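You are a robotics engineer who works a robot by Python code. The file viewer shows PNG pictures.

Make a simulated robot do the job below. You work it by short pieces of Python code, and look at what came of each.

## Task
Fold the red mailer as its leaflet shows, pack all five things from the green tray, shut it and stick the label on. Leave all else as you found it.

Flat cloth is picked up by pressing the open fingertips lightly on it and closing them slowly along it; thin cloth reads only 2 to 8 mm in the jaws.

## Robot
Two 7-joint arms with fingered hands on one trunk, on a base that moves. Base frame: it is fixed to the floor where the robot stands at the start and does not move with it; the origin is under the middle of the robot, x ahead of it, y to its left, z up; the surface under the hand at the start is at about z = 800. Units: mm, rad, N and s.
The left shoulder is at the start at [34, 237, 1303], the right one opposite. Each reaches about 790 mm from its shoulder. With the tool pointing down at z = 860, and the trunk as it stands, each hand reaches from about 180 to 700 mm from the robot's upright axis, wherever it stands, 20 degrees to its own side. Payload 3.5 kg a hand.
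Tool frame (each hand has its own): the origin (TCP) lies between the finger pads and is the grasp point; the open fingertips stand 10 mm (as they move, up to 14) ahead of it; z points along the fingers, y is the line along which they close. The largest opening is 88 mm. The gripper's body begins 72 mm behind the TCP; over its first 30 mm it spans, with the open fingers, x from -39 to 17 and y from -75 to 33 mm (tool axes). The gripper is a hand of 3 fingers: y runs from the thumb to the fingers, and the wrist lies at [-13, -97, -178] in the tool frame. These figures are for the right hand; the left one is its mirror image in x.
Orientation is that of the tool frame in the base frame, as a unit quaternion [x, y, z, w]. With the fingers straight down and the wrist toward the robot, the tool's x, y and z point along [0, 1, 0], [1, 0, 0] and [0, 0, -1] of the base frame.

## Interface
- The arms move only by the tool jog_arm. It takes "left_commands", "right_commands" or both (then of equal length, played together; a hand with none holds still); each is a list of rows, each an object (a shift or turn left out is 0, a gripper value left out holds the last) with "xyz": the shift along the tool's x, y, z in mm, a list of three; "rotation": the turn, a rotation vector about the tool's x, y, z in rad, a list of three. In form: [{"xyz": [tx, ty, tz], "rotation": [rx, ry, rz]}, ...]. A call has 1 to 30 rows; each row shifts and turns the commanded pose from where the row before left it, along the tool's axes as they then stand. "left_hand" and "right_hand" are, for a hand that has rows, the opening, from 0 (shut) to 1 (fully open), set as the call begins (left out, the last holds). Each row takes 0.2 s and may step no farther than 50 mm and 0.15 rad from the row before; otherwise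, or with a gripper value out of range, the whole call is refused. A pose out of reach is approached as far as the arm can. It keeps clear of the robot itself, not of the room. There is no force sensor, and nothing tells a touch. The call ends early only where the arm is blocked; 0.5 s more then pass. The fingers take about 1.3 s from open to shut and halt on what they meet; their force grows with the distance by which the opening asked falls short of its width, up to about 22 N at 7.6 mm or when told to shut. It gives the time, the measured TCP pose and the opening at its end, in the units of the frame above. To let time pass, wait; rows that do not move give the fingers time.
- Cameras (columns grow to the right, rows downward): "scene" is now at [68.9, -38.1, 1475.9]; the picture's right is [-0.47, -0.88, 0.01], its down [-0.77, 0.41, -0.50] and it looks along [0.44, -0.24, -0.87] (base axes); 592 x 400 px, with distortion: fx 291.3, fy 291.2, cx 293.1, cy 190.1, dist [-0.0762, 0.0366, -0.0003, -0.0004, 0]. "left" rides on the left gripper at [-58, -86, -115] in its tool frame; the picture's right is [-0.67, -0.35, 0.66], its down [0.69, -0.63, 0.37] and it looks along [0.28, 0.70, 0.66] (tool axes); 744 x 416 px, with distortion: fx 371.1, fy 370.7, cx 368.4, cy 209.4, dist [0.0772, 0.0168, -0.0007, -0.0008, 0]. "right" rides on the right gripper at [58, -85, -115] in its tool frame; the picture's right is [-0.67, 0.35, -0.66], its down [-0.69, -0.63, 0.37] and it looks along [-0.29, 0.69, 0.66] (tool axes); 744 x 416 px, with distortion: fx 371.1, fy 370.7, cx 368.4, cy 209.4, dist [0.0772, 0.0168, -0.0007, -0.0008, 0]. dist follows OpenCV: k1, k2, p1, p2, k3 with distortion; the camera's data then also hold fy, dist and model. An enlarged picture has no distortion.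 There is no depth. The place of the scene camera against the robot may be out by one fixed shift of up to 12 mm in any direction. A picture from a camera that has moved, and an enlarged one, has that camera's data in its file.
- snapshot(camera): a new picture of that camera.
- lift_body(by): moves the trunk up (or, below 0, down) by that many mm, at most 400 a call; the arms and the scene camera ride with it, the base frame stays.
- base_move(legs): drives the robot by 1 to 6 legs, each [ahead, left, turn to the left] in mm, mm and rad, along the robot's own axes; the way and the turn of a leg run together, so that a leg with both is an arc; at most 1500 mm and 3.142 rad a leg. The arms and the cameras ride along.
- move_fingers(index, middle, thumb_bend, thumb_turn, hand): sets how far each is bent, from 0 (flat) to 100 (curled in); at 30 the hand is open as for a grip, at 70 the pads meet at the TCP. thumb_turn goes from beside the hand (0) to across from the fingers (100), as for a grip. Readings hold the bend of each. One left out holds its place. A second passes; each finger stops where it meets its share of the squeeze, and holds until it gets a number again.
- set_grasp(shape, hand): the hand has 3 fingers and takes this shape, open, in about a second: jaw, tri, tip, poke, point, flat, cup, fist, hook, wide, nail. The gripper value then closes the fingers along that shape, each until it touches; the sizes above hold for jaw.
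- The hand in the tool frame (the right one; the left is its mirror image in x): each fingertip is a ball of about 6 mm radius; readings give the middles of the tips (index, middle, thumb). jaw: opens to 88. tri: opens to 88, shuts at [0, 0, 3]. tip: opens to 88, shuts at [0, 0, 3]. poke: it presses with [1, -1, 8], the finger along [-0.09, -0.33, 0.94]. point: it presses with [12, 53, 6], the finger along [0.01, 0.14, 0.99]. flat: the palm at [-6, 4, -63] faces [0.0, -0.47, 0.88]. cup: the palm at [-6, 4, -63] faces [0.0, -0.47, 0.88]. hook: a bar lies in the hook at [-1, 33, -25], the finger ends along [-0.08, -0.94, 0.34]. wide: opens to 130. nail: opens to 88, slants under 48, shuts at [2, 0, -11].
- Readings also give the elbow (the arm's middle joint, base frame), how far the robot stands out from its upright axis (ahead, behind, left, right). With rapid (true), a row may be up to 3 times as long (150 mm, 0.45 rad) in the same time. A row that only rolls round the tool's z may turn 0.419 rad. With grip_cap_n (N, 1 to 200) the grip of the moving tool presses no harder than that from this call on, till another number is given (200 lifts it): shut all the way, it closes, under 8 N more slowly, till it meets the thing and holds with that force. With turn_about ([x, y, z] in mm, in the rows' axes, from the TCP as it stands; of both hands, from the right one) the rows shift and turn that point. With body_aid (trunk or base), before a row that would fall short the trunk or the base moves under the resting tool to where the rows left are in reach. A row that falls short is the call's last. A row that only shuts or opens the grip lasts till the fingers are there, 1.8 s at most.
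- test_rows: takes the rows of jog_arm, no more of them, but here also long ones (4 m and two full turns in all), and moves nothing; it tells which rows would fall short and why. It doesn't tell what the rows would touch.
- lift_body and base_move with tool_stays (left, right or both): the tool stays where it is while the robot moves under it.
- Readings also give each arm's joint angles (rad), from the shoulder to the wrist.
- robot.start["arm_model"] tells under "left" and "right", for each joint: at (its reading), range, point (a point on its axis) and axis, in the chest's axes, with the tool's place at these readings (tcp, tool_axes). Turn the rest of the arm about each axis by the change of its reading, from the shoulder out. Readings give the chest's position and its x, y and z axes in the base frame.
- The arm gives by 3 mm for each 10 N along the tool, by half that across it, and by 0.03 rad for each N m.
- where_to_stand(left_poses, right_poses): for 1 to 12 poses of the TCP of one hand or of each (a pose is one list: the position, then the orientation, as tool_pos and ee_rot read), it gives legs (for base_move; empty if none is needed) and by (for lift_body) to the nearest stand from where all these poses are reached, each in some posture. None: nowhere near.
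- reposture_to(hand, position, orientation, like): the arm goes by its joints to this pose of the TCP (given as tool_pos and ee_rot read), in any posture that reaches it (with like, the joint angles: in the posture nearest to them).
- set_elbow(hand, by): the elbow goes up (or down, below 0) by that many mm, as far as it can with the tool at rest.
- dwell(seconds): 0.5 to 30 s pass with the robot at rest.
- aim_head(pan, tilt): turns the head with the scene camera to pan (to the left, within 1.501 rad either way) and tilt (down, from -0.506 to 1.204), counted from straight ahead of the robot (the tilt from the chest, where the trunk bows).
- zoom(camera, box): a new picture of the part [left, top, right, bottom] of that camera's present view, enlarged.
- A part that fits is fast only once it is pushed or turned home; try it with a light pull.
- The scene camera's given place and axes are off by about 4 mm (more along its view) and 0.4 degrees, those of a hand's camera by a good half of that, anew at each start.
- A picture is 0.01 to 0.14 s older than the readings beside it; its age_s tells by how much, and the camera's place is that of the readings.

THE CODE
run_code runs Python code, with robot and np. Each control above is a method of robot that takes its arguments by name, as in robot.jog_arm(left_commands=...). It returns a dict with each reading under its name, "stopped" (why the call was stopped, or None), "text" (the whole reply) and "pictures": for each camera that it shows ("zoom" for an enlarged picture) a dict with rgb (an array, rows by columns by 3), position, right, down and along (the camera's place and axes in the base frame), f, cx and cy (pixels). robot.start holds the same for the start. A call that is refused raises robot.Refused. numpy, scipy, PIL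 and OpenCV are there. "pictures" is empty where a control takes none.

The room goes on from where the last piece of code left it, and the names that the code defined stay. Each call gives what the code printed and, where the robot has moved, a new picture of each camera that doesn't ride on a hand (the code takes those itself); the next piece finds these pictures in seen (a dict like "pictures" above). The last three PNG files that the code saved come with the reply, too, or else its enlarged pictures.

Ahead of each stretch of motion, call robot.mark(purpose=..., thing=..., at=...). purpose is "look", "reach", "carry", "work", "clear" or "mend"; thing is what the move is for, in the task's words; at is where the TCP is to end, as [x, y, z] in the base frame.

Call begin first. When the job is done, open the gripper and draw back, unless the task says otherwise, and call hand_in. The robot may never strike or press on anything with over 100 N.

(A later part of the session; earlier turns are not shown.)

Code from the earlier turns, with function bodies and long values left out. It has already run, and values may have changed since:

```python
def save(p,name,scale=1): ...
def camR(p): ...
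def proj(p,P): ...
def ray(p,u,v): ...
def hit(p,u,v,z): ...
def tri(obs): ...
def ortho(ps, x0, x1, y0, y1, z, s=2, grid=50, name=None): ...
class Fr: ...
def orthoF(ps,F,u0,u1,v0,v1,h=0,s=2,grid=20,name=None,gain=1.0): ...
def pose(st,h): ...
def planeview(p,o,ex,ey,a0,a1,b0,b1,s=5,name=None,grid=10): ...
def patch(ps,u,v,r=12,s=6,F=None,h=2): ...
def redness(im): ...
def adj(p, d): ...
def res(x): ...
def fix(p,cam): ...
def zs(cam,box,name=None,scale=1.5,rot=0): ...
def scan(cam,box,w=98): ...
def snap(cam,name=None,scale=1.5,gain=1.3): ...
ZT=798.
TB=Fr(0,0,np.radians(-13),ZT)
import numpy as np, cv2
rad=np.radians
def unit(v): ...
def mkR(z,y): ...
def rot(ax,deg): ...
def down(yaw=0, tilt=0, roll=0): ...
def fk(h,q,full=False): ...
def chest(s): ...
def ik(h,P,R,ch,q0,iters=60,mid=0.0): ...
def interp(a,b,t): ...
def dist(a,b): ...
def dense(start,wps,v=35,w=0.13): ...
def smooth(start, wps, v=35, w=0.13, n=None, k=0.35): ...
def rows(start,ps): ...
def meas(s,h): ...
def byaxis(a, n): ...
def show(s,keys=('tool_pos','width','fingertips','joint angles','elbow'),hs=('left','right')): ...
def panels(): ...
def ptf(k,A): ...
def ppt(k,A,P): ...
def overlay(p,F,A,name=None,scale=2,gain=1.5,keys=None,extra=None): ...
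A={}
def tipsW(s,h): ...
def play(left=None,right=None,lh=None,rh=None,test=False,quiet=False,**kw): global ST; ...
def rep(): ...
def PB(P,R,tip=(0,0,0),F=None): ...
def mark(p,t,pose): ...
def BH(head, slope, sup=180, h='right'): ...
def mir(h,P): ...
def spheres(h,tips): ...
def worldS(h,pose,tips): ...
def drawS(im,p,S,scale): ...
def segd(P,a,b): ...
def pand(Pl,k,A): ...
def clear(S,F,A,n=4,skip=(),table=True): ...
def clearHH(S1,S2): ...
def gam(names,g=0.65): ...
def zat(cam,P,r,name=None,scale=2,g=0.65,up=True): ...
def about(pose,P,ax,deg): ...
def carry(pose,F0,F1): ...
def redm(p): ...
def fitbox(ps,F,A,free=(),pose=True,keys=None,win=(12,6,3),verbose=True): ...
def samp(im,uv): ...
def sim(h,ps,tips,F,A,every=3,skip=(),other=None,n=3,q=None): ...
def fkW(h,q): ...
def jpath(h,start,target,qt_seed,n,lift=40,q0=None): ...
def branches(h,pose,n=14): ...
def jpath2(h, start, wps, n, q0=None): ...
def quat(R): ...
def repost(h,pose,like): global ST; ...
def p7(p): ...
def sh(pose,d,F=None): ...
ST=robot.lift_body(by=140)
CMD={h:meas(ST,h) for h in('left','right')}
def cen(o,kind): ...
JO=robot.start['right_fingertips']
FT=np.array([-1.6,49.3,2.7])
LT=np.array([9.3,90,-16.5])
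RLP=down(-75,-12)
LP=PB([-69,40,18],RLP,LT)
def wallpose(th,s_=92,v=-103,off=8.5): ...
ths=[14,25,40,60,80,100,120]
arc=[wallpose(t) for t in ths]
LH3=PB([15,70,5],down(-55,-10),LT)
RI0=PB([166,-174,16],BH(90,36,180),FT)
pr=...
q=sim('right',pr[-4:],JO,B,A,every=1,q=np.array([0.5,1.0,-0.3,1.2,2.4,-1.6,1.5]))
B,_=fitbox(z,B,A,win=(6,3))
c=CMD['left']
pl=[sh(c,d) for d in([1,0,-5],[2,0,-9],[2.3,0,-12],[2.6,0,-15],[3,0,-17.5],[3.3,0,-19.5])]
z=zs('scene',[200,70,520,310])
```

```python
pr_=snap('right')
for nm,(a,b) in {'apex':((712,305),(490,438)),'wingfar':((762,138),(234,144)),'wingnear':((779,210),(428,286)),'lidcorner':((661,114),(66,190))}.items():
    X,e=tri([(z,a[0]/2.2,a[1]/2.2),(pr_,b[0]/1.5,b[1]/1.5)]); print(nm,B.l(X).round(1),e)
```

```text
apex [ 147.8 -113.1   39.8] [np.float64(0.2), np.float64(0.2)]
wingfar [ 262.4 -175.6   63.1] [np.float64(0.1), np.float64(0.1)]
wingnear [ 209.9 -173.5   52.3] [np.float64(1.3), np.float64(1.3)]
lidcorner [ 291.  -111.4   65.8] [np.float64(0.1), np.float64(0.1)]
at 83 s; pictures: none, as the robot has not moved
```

```python
RI1=PB([165,-103,29],BH(90,28,180),FT)
pr=smooth(CMD['right'],[PB([166,-160,26],BH(90,30,180),FT),RI1],v=20)
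mark('reach','back wall of the red mailer',RI1)
s=play(right=pr,quiet=True)
RL3=down(-35,-10); LH3=PB([35,50,3],RL3,LT); c=CMD['left']
pl=[sh(c,[0,0,4]),sh(c,[0,0,9])]+smooth(sh(c,[0,0,9]),[sh(c,[4,0,36]),PB([32,50,42],RL3,LT),PB([35,50,20],RL3,LT)],v=22)+[PB([35,50,h_],RL3,LT) for h_ in(14,9,5.5,3)]
play(left=pl,test=True)
for t in(110,120,130): sim('left',[LH3],ST['left_fingertips'],B,{'back':t},skip=('indexT','middleT','middle2','index2'))
mark('work','red mailer',LH3)
s=play(left=pl)
z=zs('scene',[200,70,520,310]); overlay(z,B,{'back':23},'a.png',2.2,extra=np.r_[tipsW(ST,'left'),tipsW(ST,'right')])
overlay(snap('right'),B,{'back':23},'b.png',2,gain=1.2);
```

```text
every row is in reach
left fingertips at the last pose, as now bent (base frame): [[298.0, -189.0, 809.0], [317.0, -181.0, 803.0], [201.0, -73.0, 826.0]]
0 [ 0.89  0.3  -1.47  1.96  0.89 -1.75  1.78] e0 elb [270. 267. 202.] wr [223. -17. 194.] [('earFL:thumbT', 16), ('front:thumbT', 21), ('earFL:thumb2', 24)] 
0 [ 0.89  0.3  -1.47  1.96  0.89 -1.75  1.78] e0 elb [270. 267. 202.] wr [223. -17. 194.] [('flap:wrist', 7), ('lid:wrist', 10), ('wingL:wrist', 11)] 
0 [ 0.89  0.3  -1.47  1.96  0.89 -1.75  1.78] e0 elb [270. 267. 202.] wr [223. -17. 194.] [('wingL:neck', -19), ('flap:wrist', -18), ('lid:neck', -15)] 
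left B [-45.2  93.5   8.1] err [ 0.1 -1.3  5.7] rot [-1.  -1.1 -0. ] w 137.6 bend [0.0, 0.0, 0.0, 100.0]
    tips [[16.6, 37.4, 17.0], [36.7, 49.0, 12.5], [-101.4, 133.1, 30.6]] tool [[-10.5, 80.6, -21.0], [10.5, 91.0, -18.0], [0.1, -71.3, -12.1]] 
    q [0.965, 0.312, -1.532, 2.002, 0.892, -1.745, 1.88] elb [285. 263. 216.]
right B [ 164.7 -114.7   77.1] err [-1.9 -0.2  0.1] rot [ 0.  -0.4 -0.2] w 87.1 bend [29.0, 30.0, 29.0, 97.0]
    tips [[170.1, -103.5, 28.2], [156.6, -102.7, 27.2], [164.0, -122.4, 128.2]] tool [[5.0, 50.2, 2.3], [-8.5, 51.2, 2.9], [-0.4, -51.7, 1.6]] 
    q [0.562, 0.726, -0.279, 0.949, 2.524, -1.913, 1.977] elb [ 203. -417.  212.]
at 88 s; pictures: scene, a.png, b.png
```

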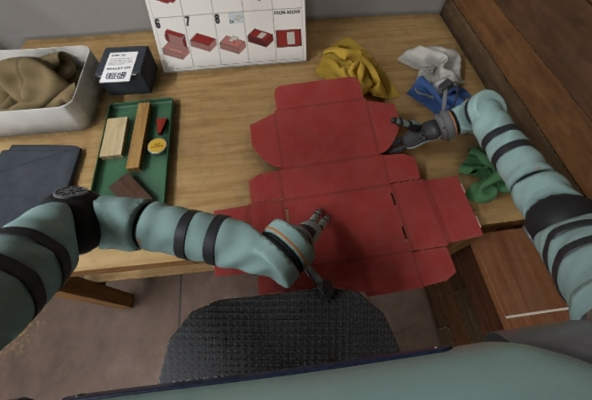

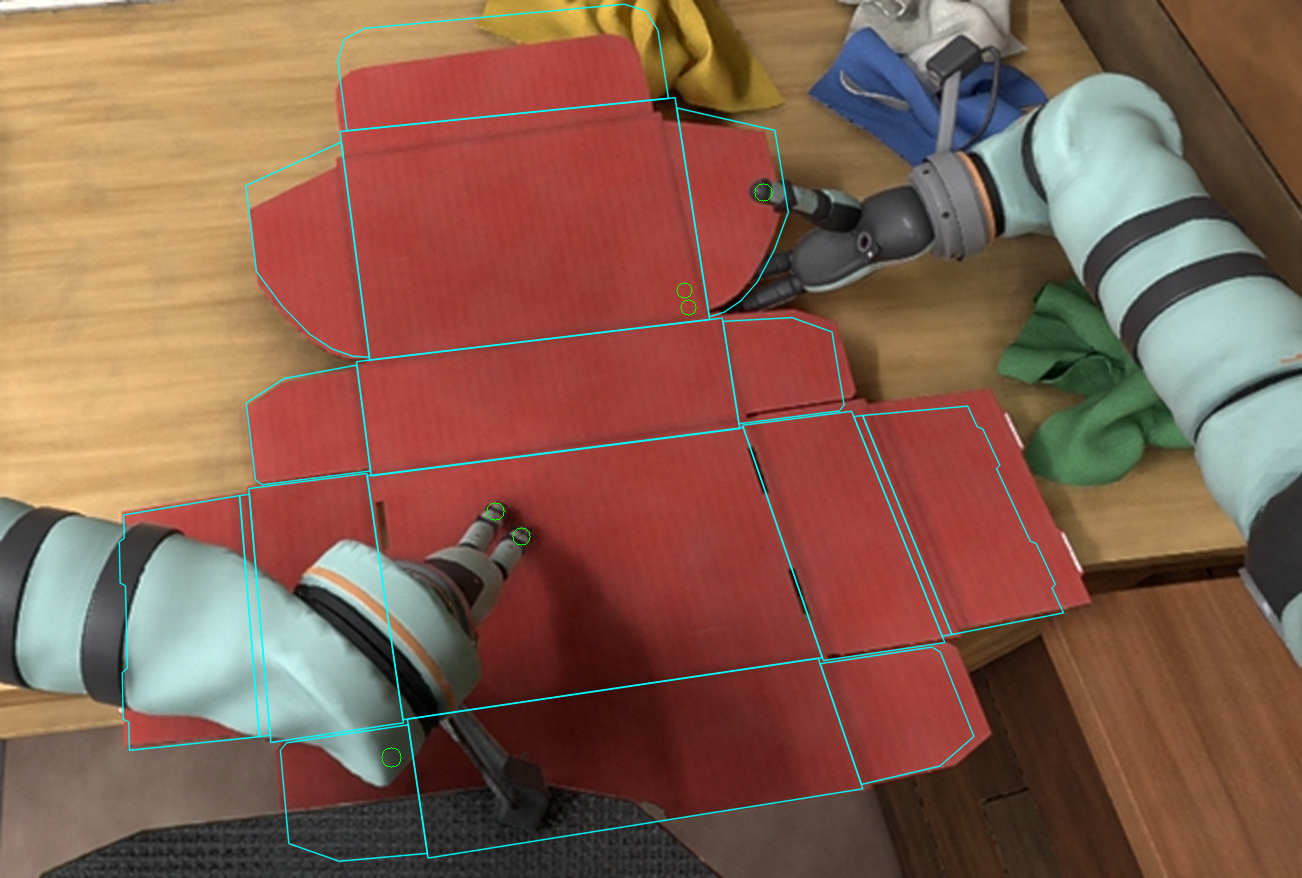

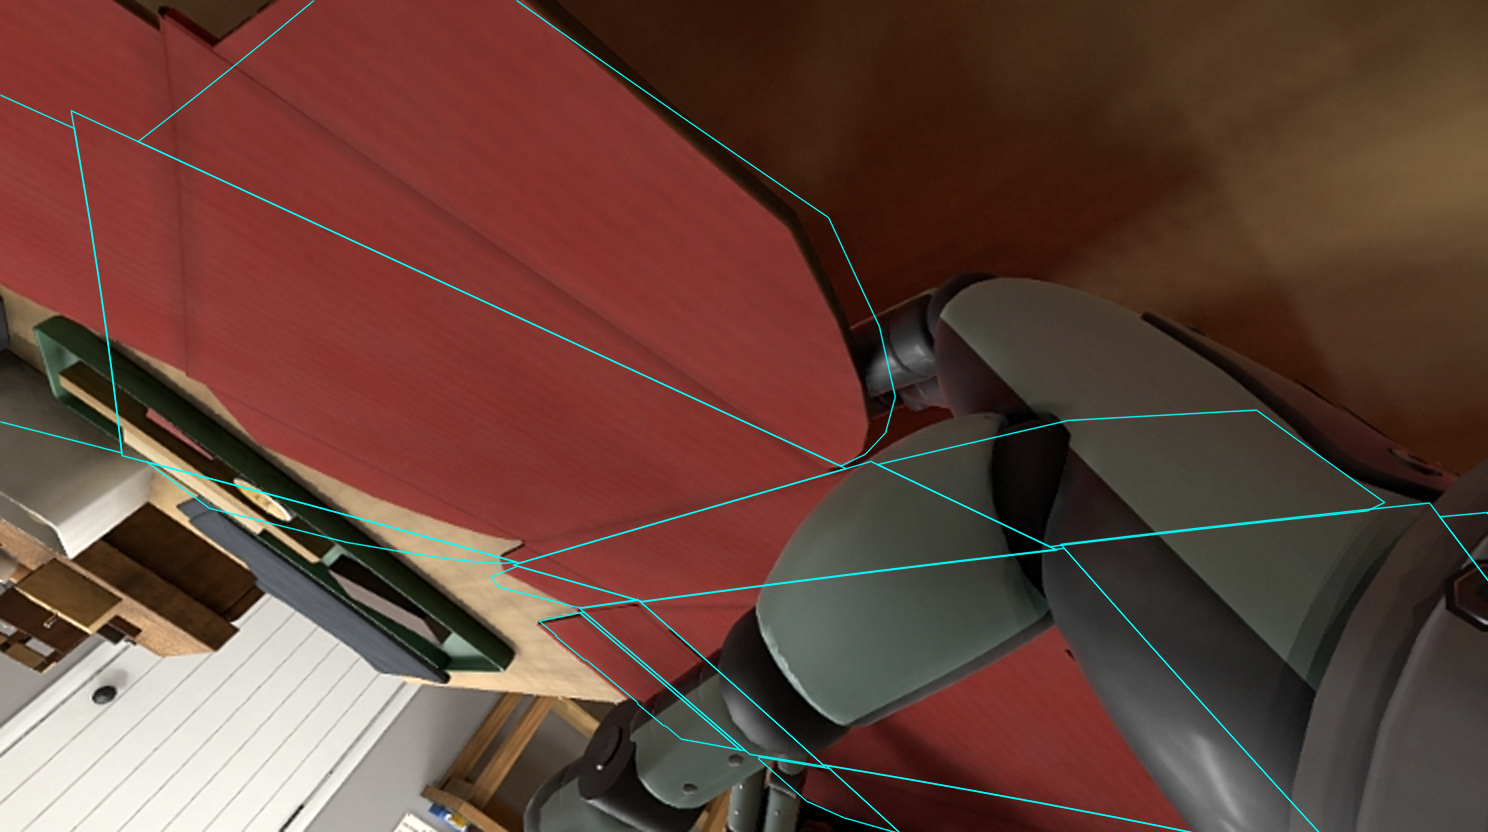

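```python
RL3=down(-32,-8); LH3=PB([46,-12,1.5],RL3,LT); c=CMD['left']
pl=smooth(c,[sh(c,[0,0,26]),PB([45,-10,42],RL3,LT),PB([46,-12,26],RL3,LT)],v=20)+[PB([46,-12,h_],RL3,LT) for h_ in(20,14,9,5,3,1.5)]
play(left=pl,test=True)
for t in(110,120,130): sim('left',[LH3],ST['left_fingertips'],B,{'back':t},skip=('indexT','middleT','middle2','index2'))
mark('mend','red mailer',LH3)
s=play(left=pl)
z=zs('scene',[200,70,520,310]); overlay(z,B,{'back':23},'a.png',2.2,extra=np.r_[tipsW(ST,'left'),tipsW(ST,'right')])
overlay(snap('right'),B,{'back':23},'b.png',2,gain=1.2);
```

```text
every row is in reach
left fingertips at the last pose, as now bent (base frame): [[297.0, -253.0, 808.0], [318.0, -245.0, 803.0], [194.0, -141.0, 819.0]]
0 [ 0.99  0.1  -1.51  1.72  0.89 -1.71  1.87] e0 elb [278. 199. 212.] wr [226. -82. 187.] [('front:thumbT', 9), ('front:thumb2', 17), ('base:thumbT', 18)] 
0 [ 0.99  0.1  -1.51  1.72  0.89 -1.71  1.87] e0 elb [278. 199. 212.] wr [226. -82. 187.] [('flap:fore', -3), ('flap:wrist', -2), ('lid:fore', -1)] 
0 [ 0.99  0.1  -1.51  1.72  0.89 -1.71  1.87] e0 elb [278. 199. 212.] wr [226. -82. 187.] [('flap:wrist', -45), ('lid:neck', -26), ('flap:neck', -26)] 
left B [-37.5  28.2   3.6] err [-1.1 -0.4  5.9] rot [-0.8 -1.5  0. ] w 137.6 bend [0.0, 0.0, 0.0, 100.0]
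    tips [[26.8, -24.4, 15.6], [46.3, -13.2, 12.8], [-96.5, 65.1, 23.5]] tool [[-10.5, 80.6, -21.0], [9.3, 91.4, -19.4], [0.1, -71.3, -12.1]] 
    q [0.995, 0.103, -1.518, 1.765, 0.873, -1.742, 1.913] elb [280. 201. 215.]
right B [ 165.  -114.8   76.6] err [-1.6 -0.3 -0.4] rot [-0.  -0.2 -0. ] w 88.0 bend [28.0, 29.0, 29.0, 97.0]
    tips [[170.6, -104.8, 24.9], [156.3, -102.3, 26.4], [165.1, -122.4, 126.2]] tool [[5.4, 52.7, 0.6], [-8.8, 51.6, 3.3], [0.3, -50.2, 1.4]] 
    q [0.562, 0.724, -0.279, 0.948, 2.524, -1.913, 1.976] elb [ 203. -417.  212.]
at 91 s; pictures: scene, a.png, b.png
```

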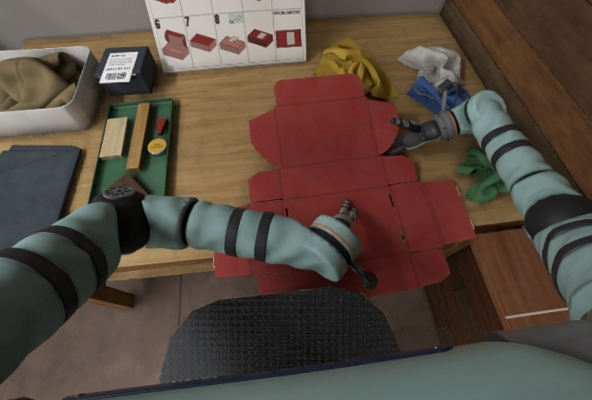

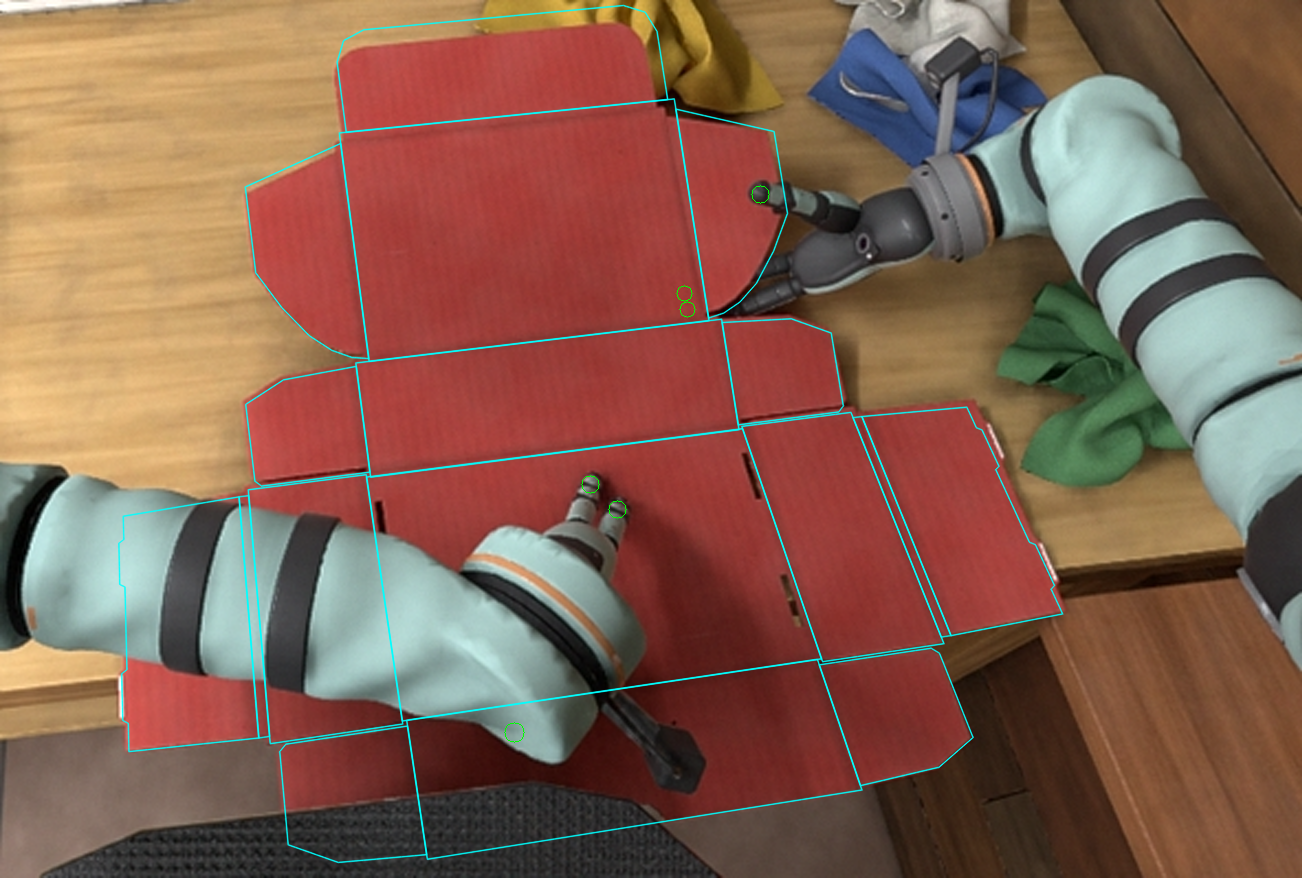

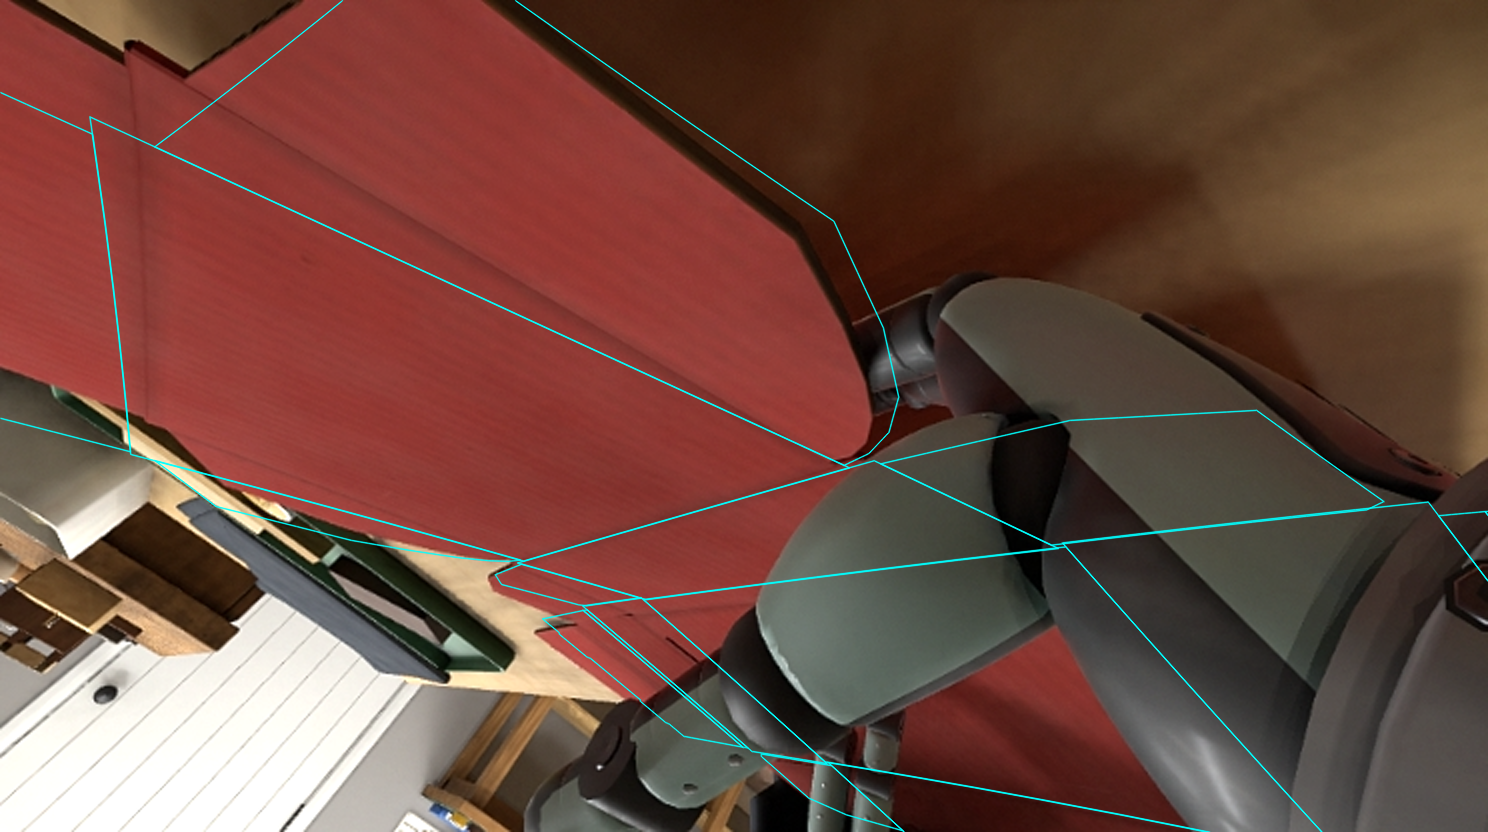

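```python
def wallpose(th,off=8.0):
    s_=np.interp(th,[20,60,130],[92,76,72]); v=np.interp(th,[20,60],[-103,-105])
    t=rad(th); P=[76.7+s_*np.cos(t)+off*np.sin(t),v,1+s_*np.sin(t)-off*np.cos(t)]
    return PB(P,BH(90,np.interp(th,[20,40,90],[28,25,22]),np.interp(th,[20,90,125],[180,108,92])),FT)
print(B.l(wallpose(22)[0]),B.l(CMD['right'][0]))
c=CMD['left']; LH3=sh(c,[0,0,-5.5])
pl=[sh(c,[0,0,-2]),sh(c,[0,0,-4]),LH3]
pr=[CMD['right']]*3+[wallpose(t) for t in(24,28,33,39,45,50)]
mark('work','back wall of the red mailer',pr[-1])
s=play(left=pl,right=pr)
z=zs('scene',[200,50,520,310]); overlay(z,B,{'back':50},'a.png',2.2,extra=np.r_[tipsW(ST,'left'),tipsW(ST,'right')])
overlay(snap('right'),B,{'back':50},'b.png',2,gain=1.2);
```

```text
[ 164.526 -114.809   75.738] [ 166.6   -114.473   77.022]
left B [-38.8  27.2  -1.6] err [-2.4 -1.3  6.2] rot [-1.2 -2.  -0.5] w 137.8 bend [0.0, 0.0, 0.0, 100.0]
    tips [[25.0, -25.7, 11.8], [43.3, -14.7, 7.7], [-97.6, 64.7, 17.5]] tool [[-10.3, 80.5, -21.5], [8.8, 90.4, -18.4], [0.1, -71.3, -12.1]] 
    q [0.99, 0.101, -1.531, 1.754, 0.845, -1.717, 1.902] elb [275. 200. 213.]
right B [ 116.3 -121.4  101.7] err [-0.3 -0.6  1.4] rot [-0.1 -1.  -0.2] w 87.9 bend [29.0, 29.0, 29.0, 97.0]
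    tips [[140.8, -103.8, 61.0], [128.8, -106.2, 54.1], [95.4, -134.4, 145.8]] tool [[4.9, 50.3, 2.4], [-9.1, 50.6, 2.9], [0.7, -50.5, 1.3]] 
    q [0.428, 0.728, -0.129, 1.129, 2.566, -2.007, 1.559] elb [ 166. -427.  199.]
at 94 s; pictures: scene, a.png, b.png
```

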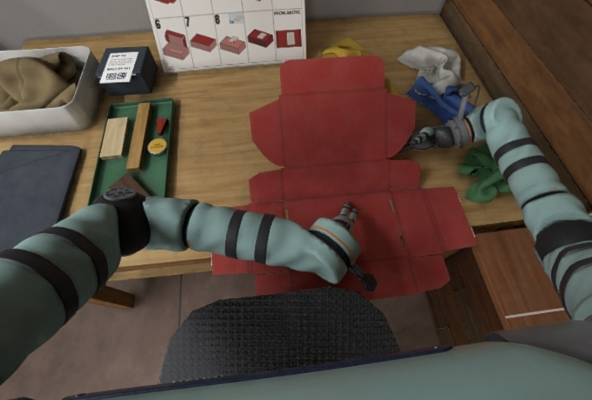

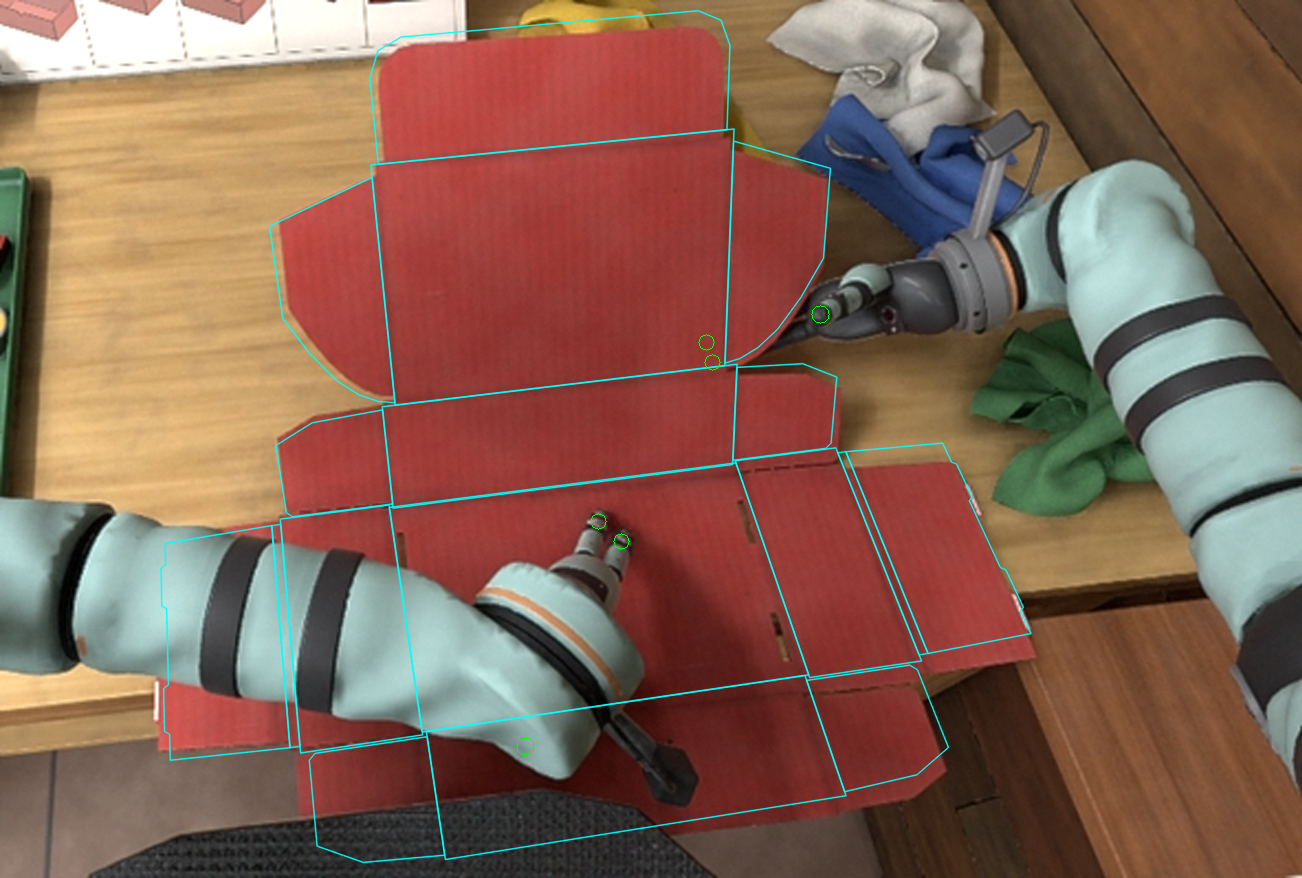

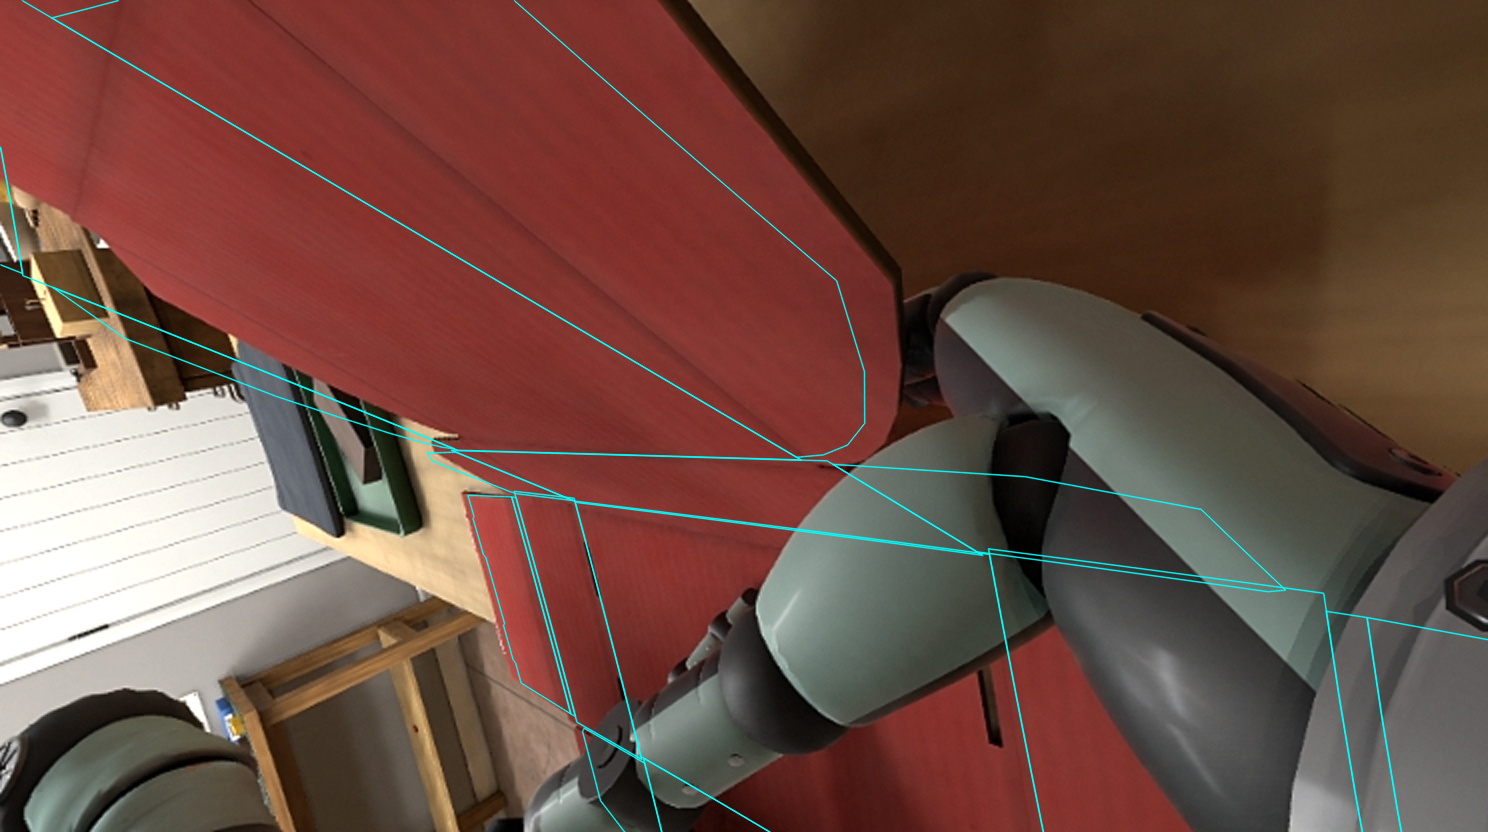

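```python
Bg=Fr(*TB.w([316,-158,0])[:2],TB.a+rad(-0.6),ZT)
B,A=fitbox([z,snap('right')],Bg,{'back':42},free=('back','lid'),win=(10,5,3))
overlay(z,B,A,'a.png',2.2,extra=np.r_[tipsW(ST,'left'),tipsW(ST,'right')]); rep()
RL3=down(-27,-8); LH4=PB([40,-62,-3],RL3,LT); c=CMD['left']
pl=smooth(c,[sh(c,[0,0,28]),PB([38,-58,36],RL3,LT),PB([40,-62,24],RL3,LT)],v=20)+[PB([40,-62,h_],RL3,LT) for h_ in(17,11,6,2,-1,-3)]
play(left=pl,test=True)
for t in(110,115,120): sim('left',[LH4],ST['left_fingertips'],B,{'back':t},skip=('indexT','middleT','middle2','index2'),other=worldS('right',wallpose(t),JO))
```

```text
fit n 365 med 0.69 TB [ 313.2 -152.9] ang -0.39 {'back': np.float64(46.2), 'lid': np.float64(-2.9)}
left B [-34.5  22.6  -1.6] err [-2.3 -1.4  6.2] rot [-1.1 -2.  -0.5] w 137.8 bend [0.0, 0.0, 0.0, 100.0]
    tips [[31.3, -27.8, 11.8], [49.2, -16.1, 7.7], [-94.7, 57.8, 17.5]] tool [[-10.3, 80.5, -21.5], [8.8, 90.4, -18.4], [0.1, -71.3, -12.1]] 
    q [0.99, 0.101, -1.531, 1.754, 0.845, -1.717, 1.902] elb [275. 200. 213.]
right B [ 126.3 -119.8  101.7] err [-0.3 -0.6  1.4] rot [-0.  -1.  -0.2] w 87.9 bend [29.0, 29.0, 29.0, 97.0]
    tips [[150.1, -101.3, 61.0], [138.2, -104.2, 54.1], [105.9, -133.6, 145.8]] tool [[4.9, 50.3, 2.4], [-9.1, 50.6, 2.9], [0.7, -50.5, 1.3]] 
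    q [0.428, 0.728, -0.129, 1.129, 2.566, -2.007, 1.559] elb [ 166. -427.  199.]
every row is in reach
left fingertips at the last pose, as now bent (base frame): [[274.0, -299.0, 803.0], [294.0, -290.0, 799.0], [166.0, -192.0, 815.0]]
0 [ 0.99 -0.1  -1.51  1.51  0.88 -1.72  1.92] e0 elb [260. 144. 211.] wr [ 210. -137.  183.] [('front:thumbT', 5), ('front:thumb2', 13), ('base:middle1', 23)] ('index2', 'middleT', 55)
0 [ 0.99 -0.1  -1.51  1.51  0.88 -1.72  1.92] e0 elb [260. 144. 211.] wr [ 210. -137.  183.] [('front:thumbT', 5), ('front:thumb2', 13), ('flap:fore', 18)] ('index2', 'middleT', 50)
0 [ 0.99 -0.1  -1.51  1.51  0.88 -1.72  1.92] e0 elb [260. 144. 211.] wr [ 210. -137.  183.] [('flap:fore', -2), ('lid:fore', 2), ('front:thumbT', 5)] ('index2', 'middleT', 45)
at 94 s; pictures: scene, a.png
```

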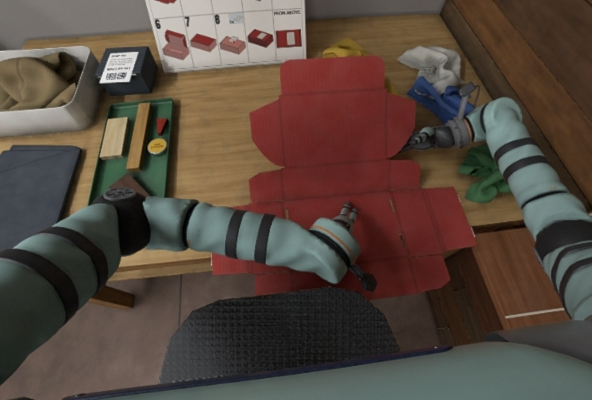

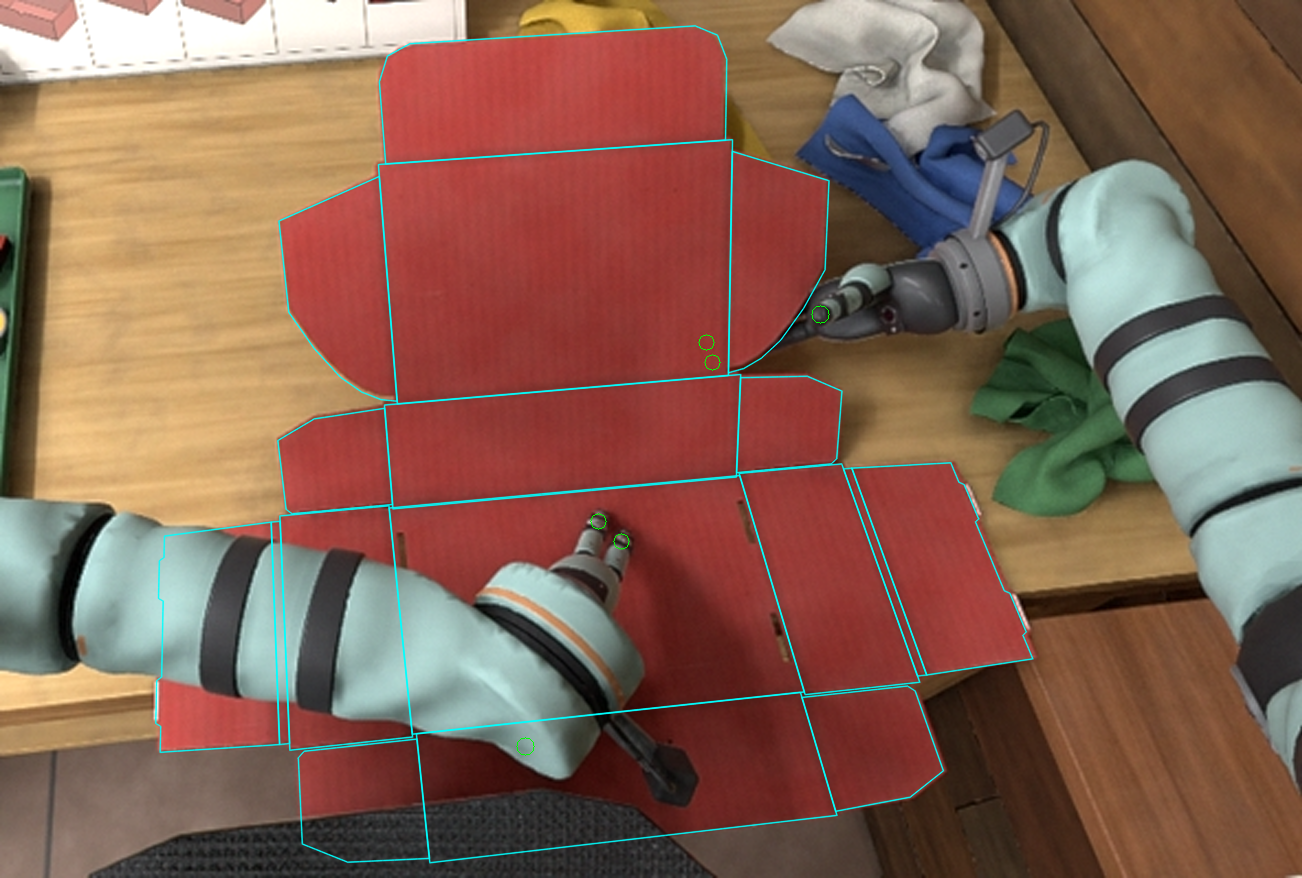

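```python
mark('mend','red mailer',LH4)
s=play(left=pl)
z=zs('scene',[200,50,520,310]); B,A=fitbox([z,snap('right')],B,A,free=('back','lid'),win=(8,4,3))
overlay(z,B,A,'a.png',2.2,extra=np.r_[tipsW(ST,'left'),tipsW(ST,'right')]);
```

```text
left B [-47.  -28.7  -0.3] err [-1.3  0.1  6.5] rot [-0.7 -1.6 -0. ] w 137.6 bend [0.0, 0.0, 0.0, 100.0]
    tips [[22.0, -74.8, 11.1], [40.9, -63.5, 8.1], [-108.9, 3.0, 19.5]] tool [[-9.7, 80.7, -20.3], [8.9, 92.6, -18.6], [0.1, -71.3, -12.1]] 
    q [1.058, -0.087, -1.559, 1.56, 0.904, -1.731, 2.004] elb [273. 141. 224.]
right B [ 124.8 -118.9   99.7] err [-1.9  0.4 -0.6] rot [-0.  -0.4 -0.2] w 84.6 bend [32.0, 29.0, 29.0, 97.0]
    tips [[148.0, -101.4, 59.2], [136.2, -103.2, 52.0], [104.9, -132.6, 144.0]] tool [[4.8, 49.6, 1.5], [-9.1, 50.6, 2.9], [0.7, -50.5, 1.3]] 
    q [0.426, 0.731, -0.133, 1.131, 2.569, -2.007, 1.569] elb [ 167. -428.  203.]
fit n 319 med 0.89 TB [ 305.3 -144.1] ang -3.19 {'back': np.float64(42.4), 'lid': np.float64(-4.9)}
at 96 s; pictures: scene, a.png
```

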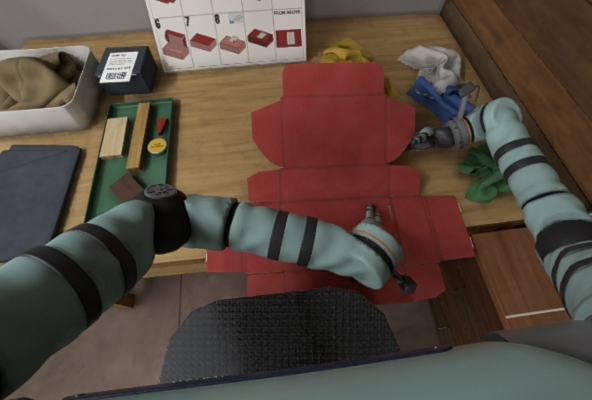

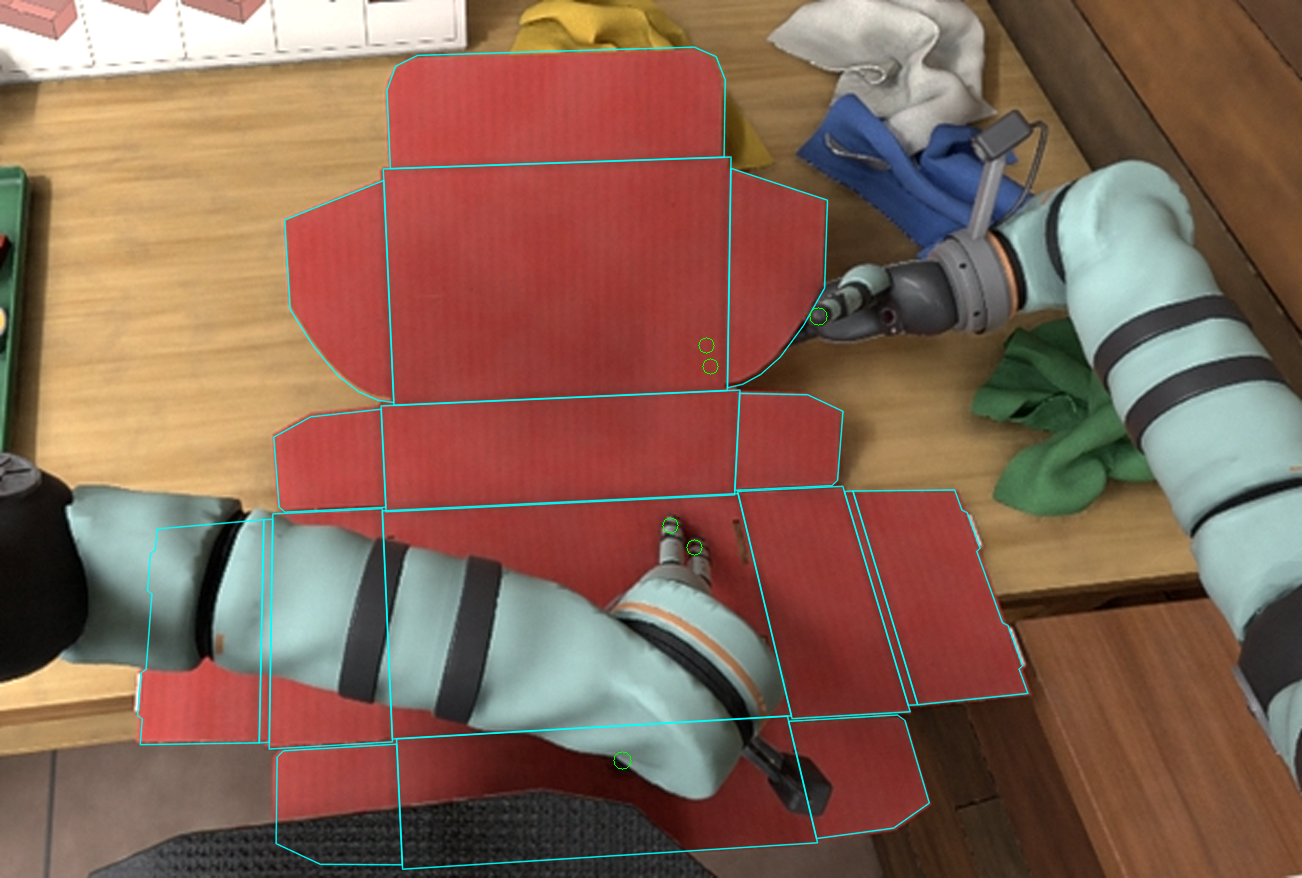

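```python
tp=B.l(CMD['right'][0]+CMD['right'][1]@FT); s0=np.hypot(tp[0]-76.7,tp[2]-1); th0=np.degrees(np.arctan2(tp[2]-1,tp[0]-76.7)); print(tp,s0,th0)
def wallpose(th):
    s_=np.interp(th,[60,92,130],[s0,78,76]); v=np.interp(th,[45,80],[tp[1],-105])
    t=rad(th)-np.arcsin(8/s_); P=[76.7+s_*np.cos(t),v,1+s_*np.sin(t)]
    return PB(P,BH(np.interp(th,[45,70],[95,90]),np.interp(th,[20,40,90],[28,25,22]),np.interp(th,[42,90,125],[149,108,92])),FT)
ths=[48,53,59,65,71,77,83,88,92,95]
pr=[wallpose(t) for t in ths]; print(dist(CMD['right'],pr[0]))
sim('right',pr,JO,B,[{'back':t} for t in ths],every=3,n=4)
mark('work','back wall of the red mailer',pr[-1])
s=play(right=pr)
z=zs('scene',[180,50,520,330]); B,A=fitbox([z,snap('right')],B,{'back':95,'lid':0},free=('back','lid'),win=(14,8,4,3))
overlay(z,B,A,'a.png',2.2,extra=np.r_[tipsW(ST,'left'),tipsW(ST,'right')]); overlay(snap('right'),B,A,'b.png',2,gain=1.2);
```

```text
[ 156.738 -103.491   57.141] 97.76465555595682 35.04705535668795
(np.float64(15.19957946705371), np.float64(0.0879194744607555))
0 [ 0.4   0.74 -0.1   1.18  2.57 -2.01  1.52] e0 elb [ 159. -430.  199.] wr [ 441. -469.  161.] [('wingR:palm', -2), ('lid:middleT', -1), ('lid:indexT', 1), ('wingR:middle2', 1)] 
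3 [ 0.26  0.72  0.02  1.37  2.54 -1.99  1.35] e0 elb [ 121. -433.  185.] wr [ 406. -470.  170.] [('wingR:palm', -6), ('lid:middleT', -2), ('lid:indexT', 1), ('wingR:middle2', 1)] 
6 [ 0.16  0.66  0.11  1.48  2.52 -2.03  1.13] e0 elb [  91. -425.  170.] wr [ 375. -472.  163.] [('lid:middleT', -2), ('back:middleT', -1), ('wingR:palm', 0), ('lid:indexT', 1)] 
9 [ 0.11  0.63  0.15  1.51  2.52 -2.07  1.01] e0 elb [  77. -419.  162.] wr [ 359. -472.  157.] [('back:middleT', -3), ('lid:middleT', -2), ('lid:indexT', 2), ('back:middle2', 2)] 
left B [-37.2 -39.6  -0.1] err [-1.3 -0.3  6.7] rot [-0.6 -1.9 -0.2] w 137.9 bend [0.0, 0.0, 0.0, 100.0]
    tips [[33.8, -82.6, 11.5], [50.3, -70.7, 9.1], [-100.6, -10.8, 19.5]] tool [[-9.7, 80.7, -20.3], [8.0, 91.0, -18.9], [0.1, -71.3, -12.1]] 
    q [1.059, -0.089, -1.56, 1.56, 0.901, -1.728, 2.002] elb [273. 141. 224.]
right B [  41.1 -131.5  101.7] err [-1.6 -0.5 -0.1] rot [ 0.2 -0.4  0.1] w 84.1 bend [38.0, 31.0, 33.0, 97.0]
    tips [[70.5, -107.1, 87.8], [73.9, -107.6, 72.3], [2.2, -155.3, 123.5]] tool [[4.0, 40.3, 3.6], [-9.1, 49.2, 3.4], [0.7, -50.5, 1.3]] 
    q [0.096, 0.63, 0.157, 1.541, 2.513, -2.059, 1.009] elb [  76. -421.  162.]
fit n 482 med 0.81 TB [ 304.2 -144.1] ang -3.34 {'back': np.float64(94.2), 'lid': np.float64(4.4)}
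at 99 s; pictures: scene, a.png, b.png
```

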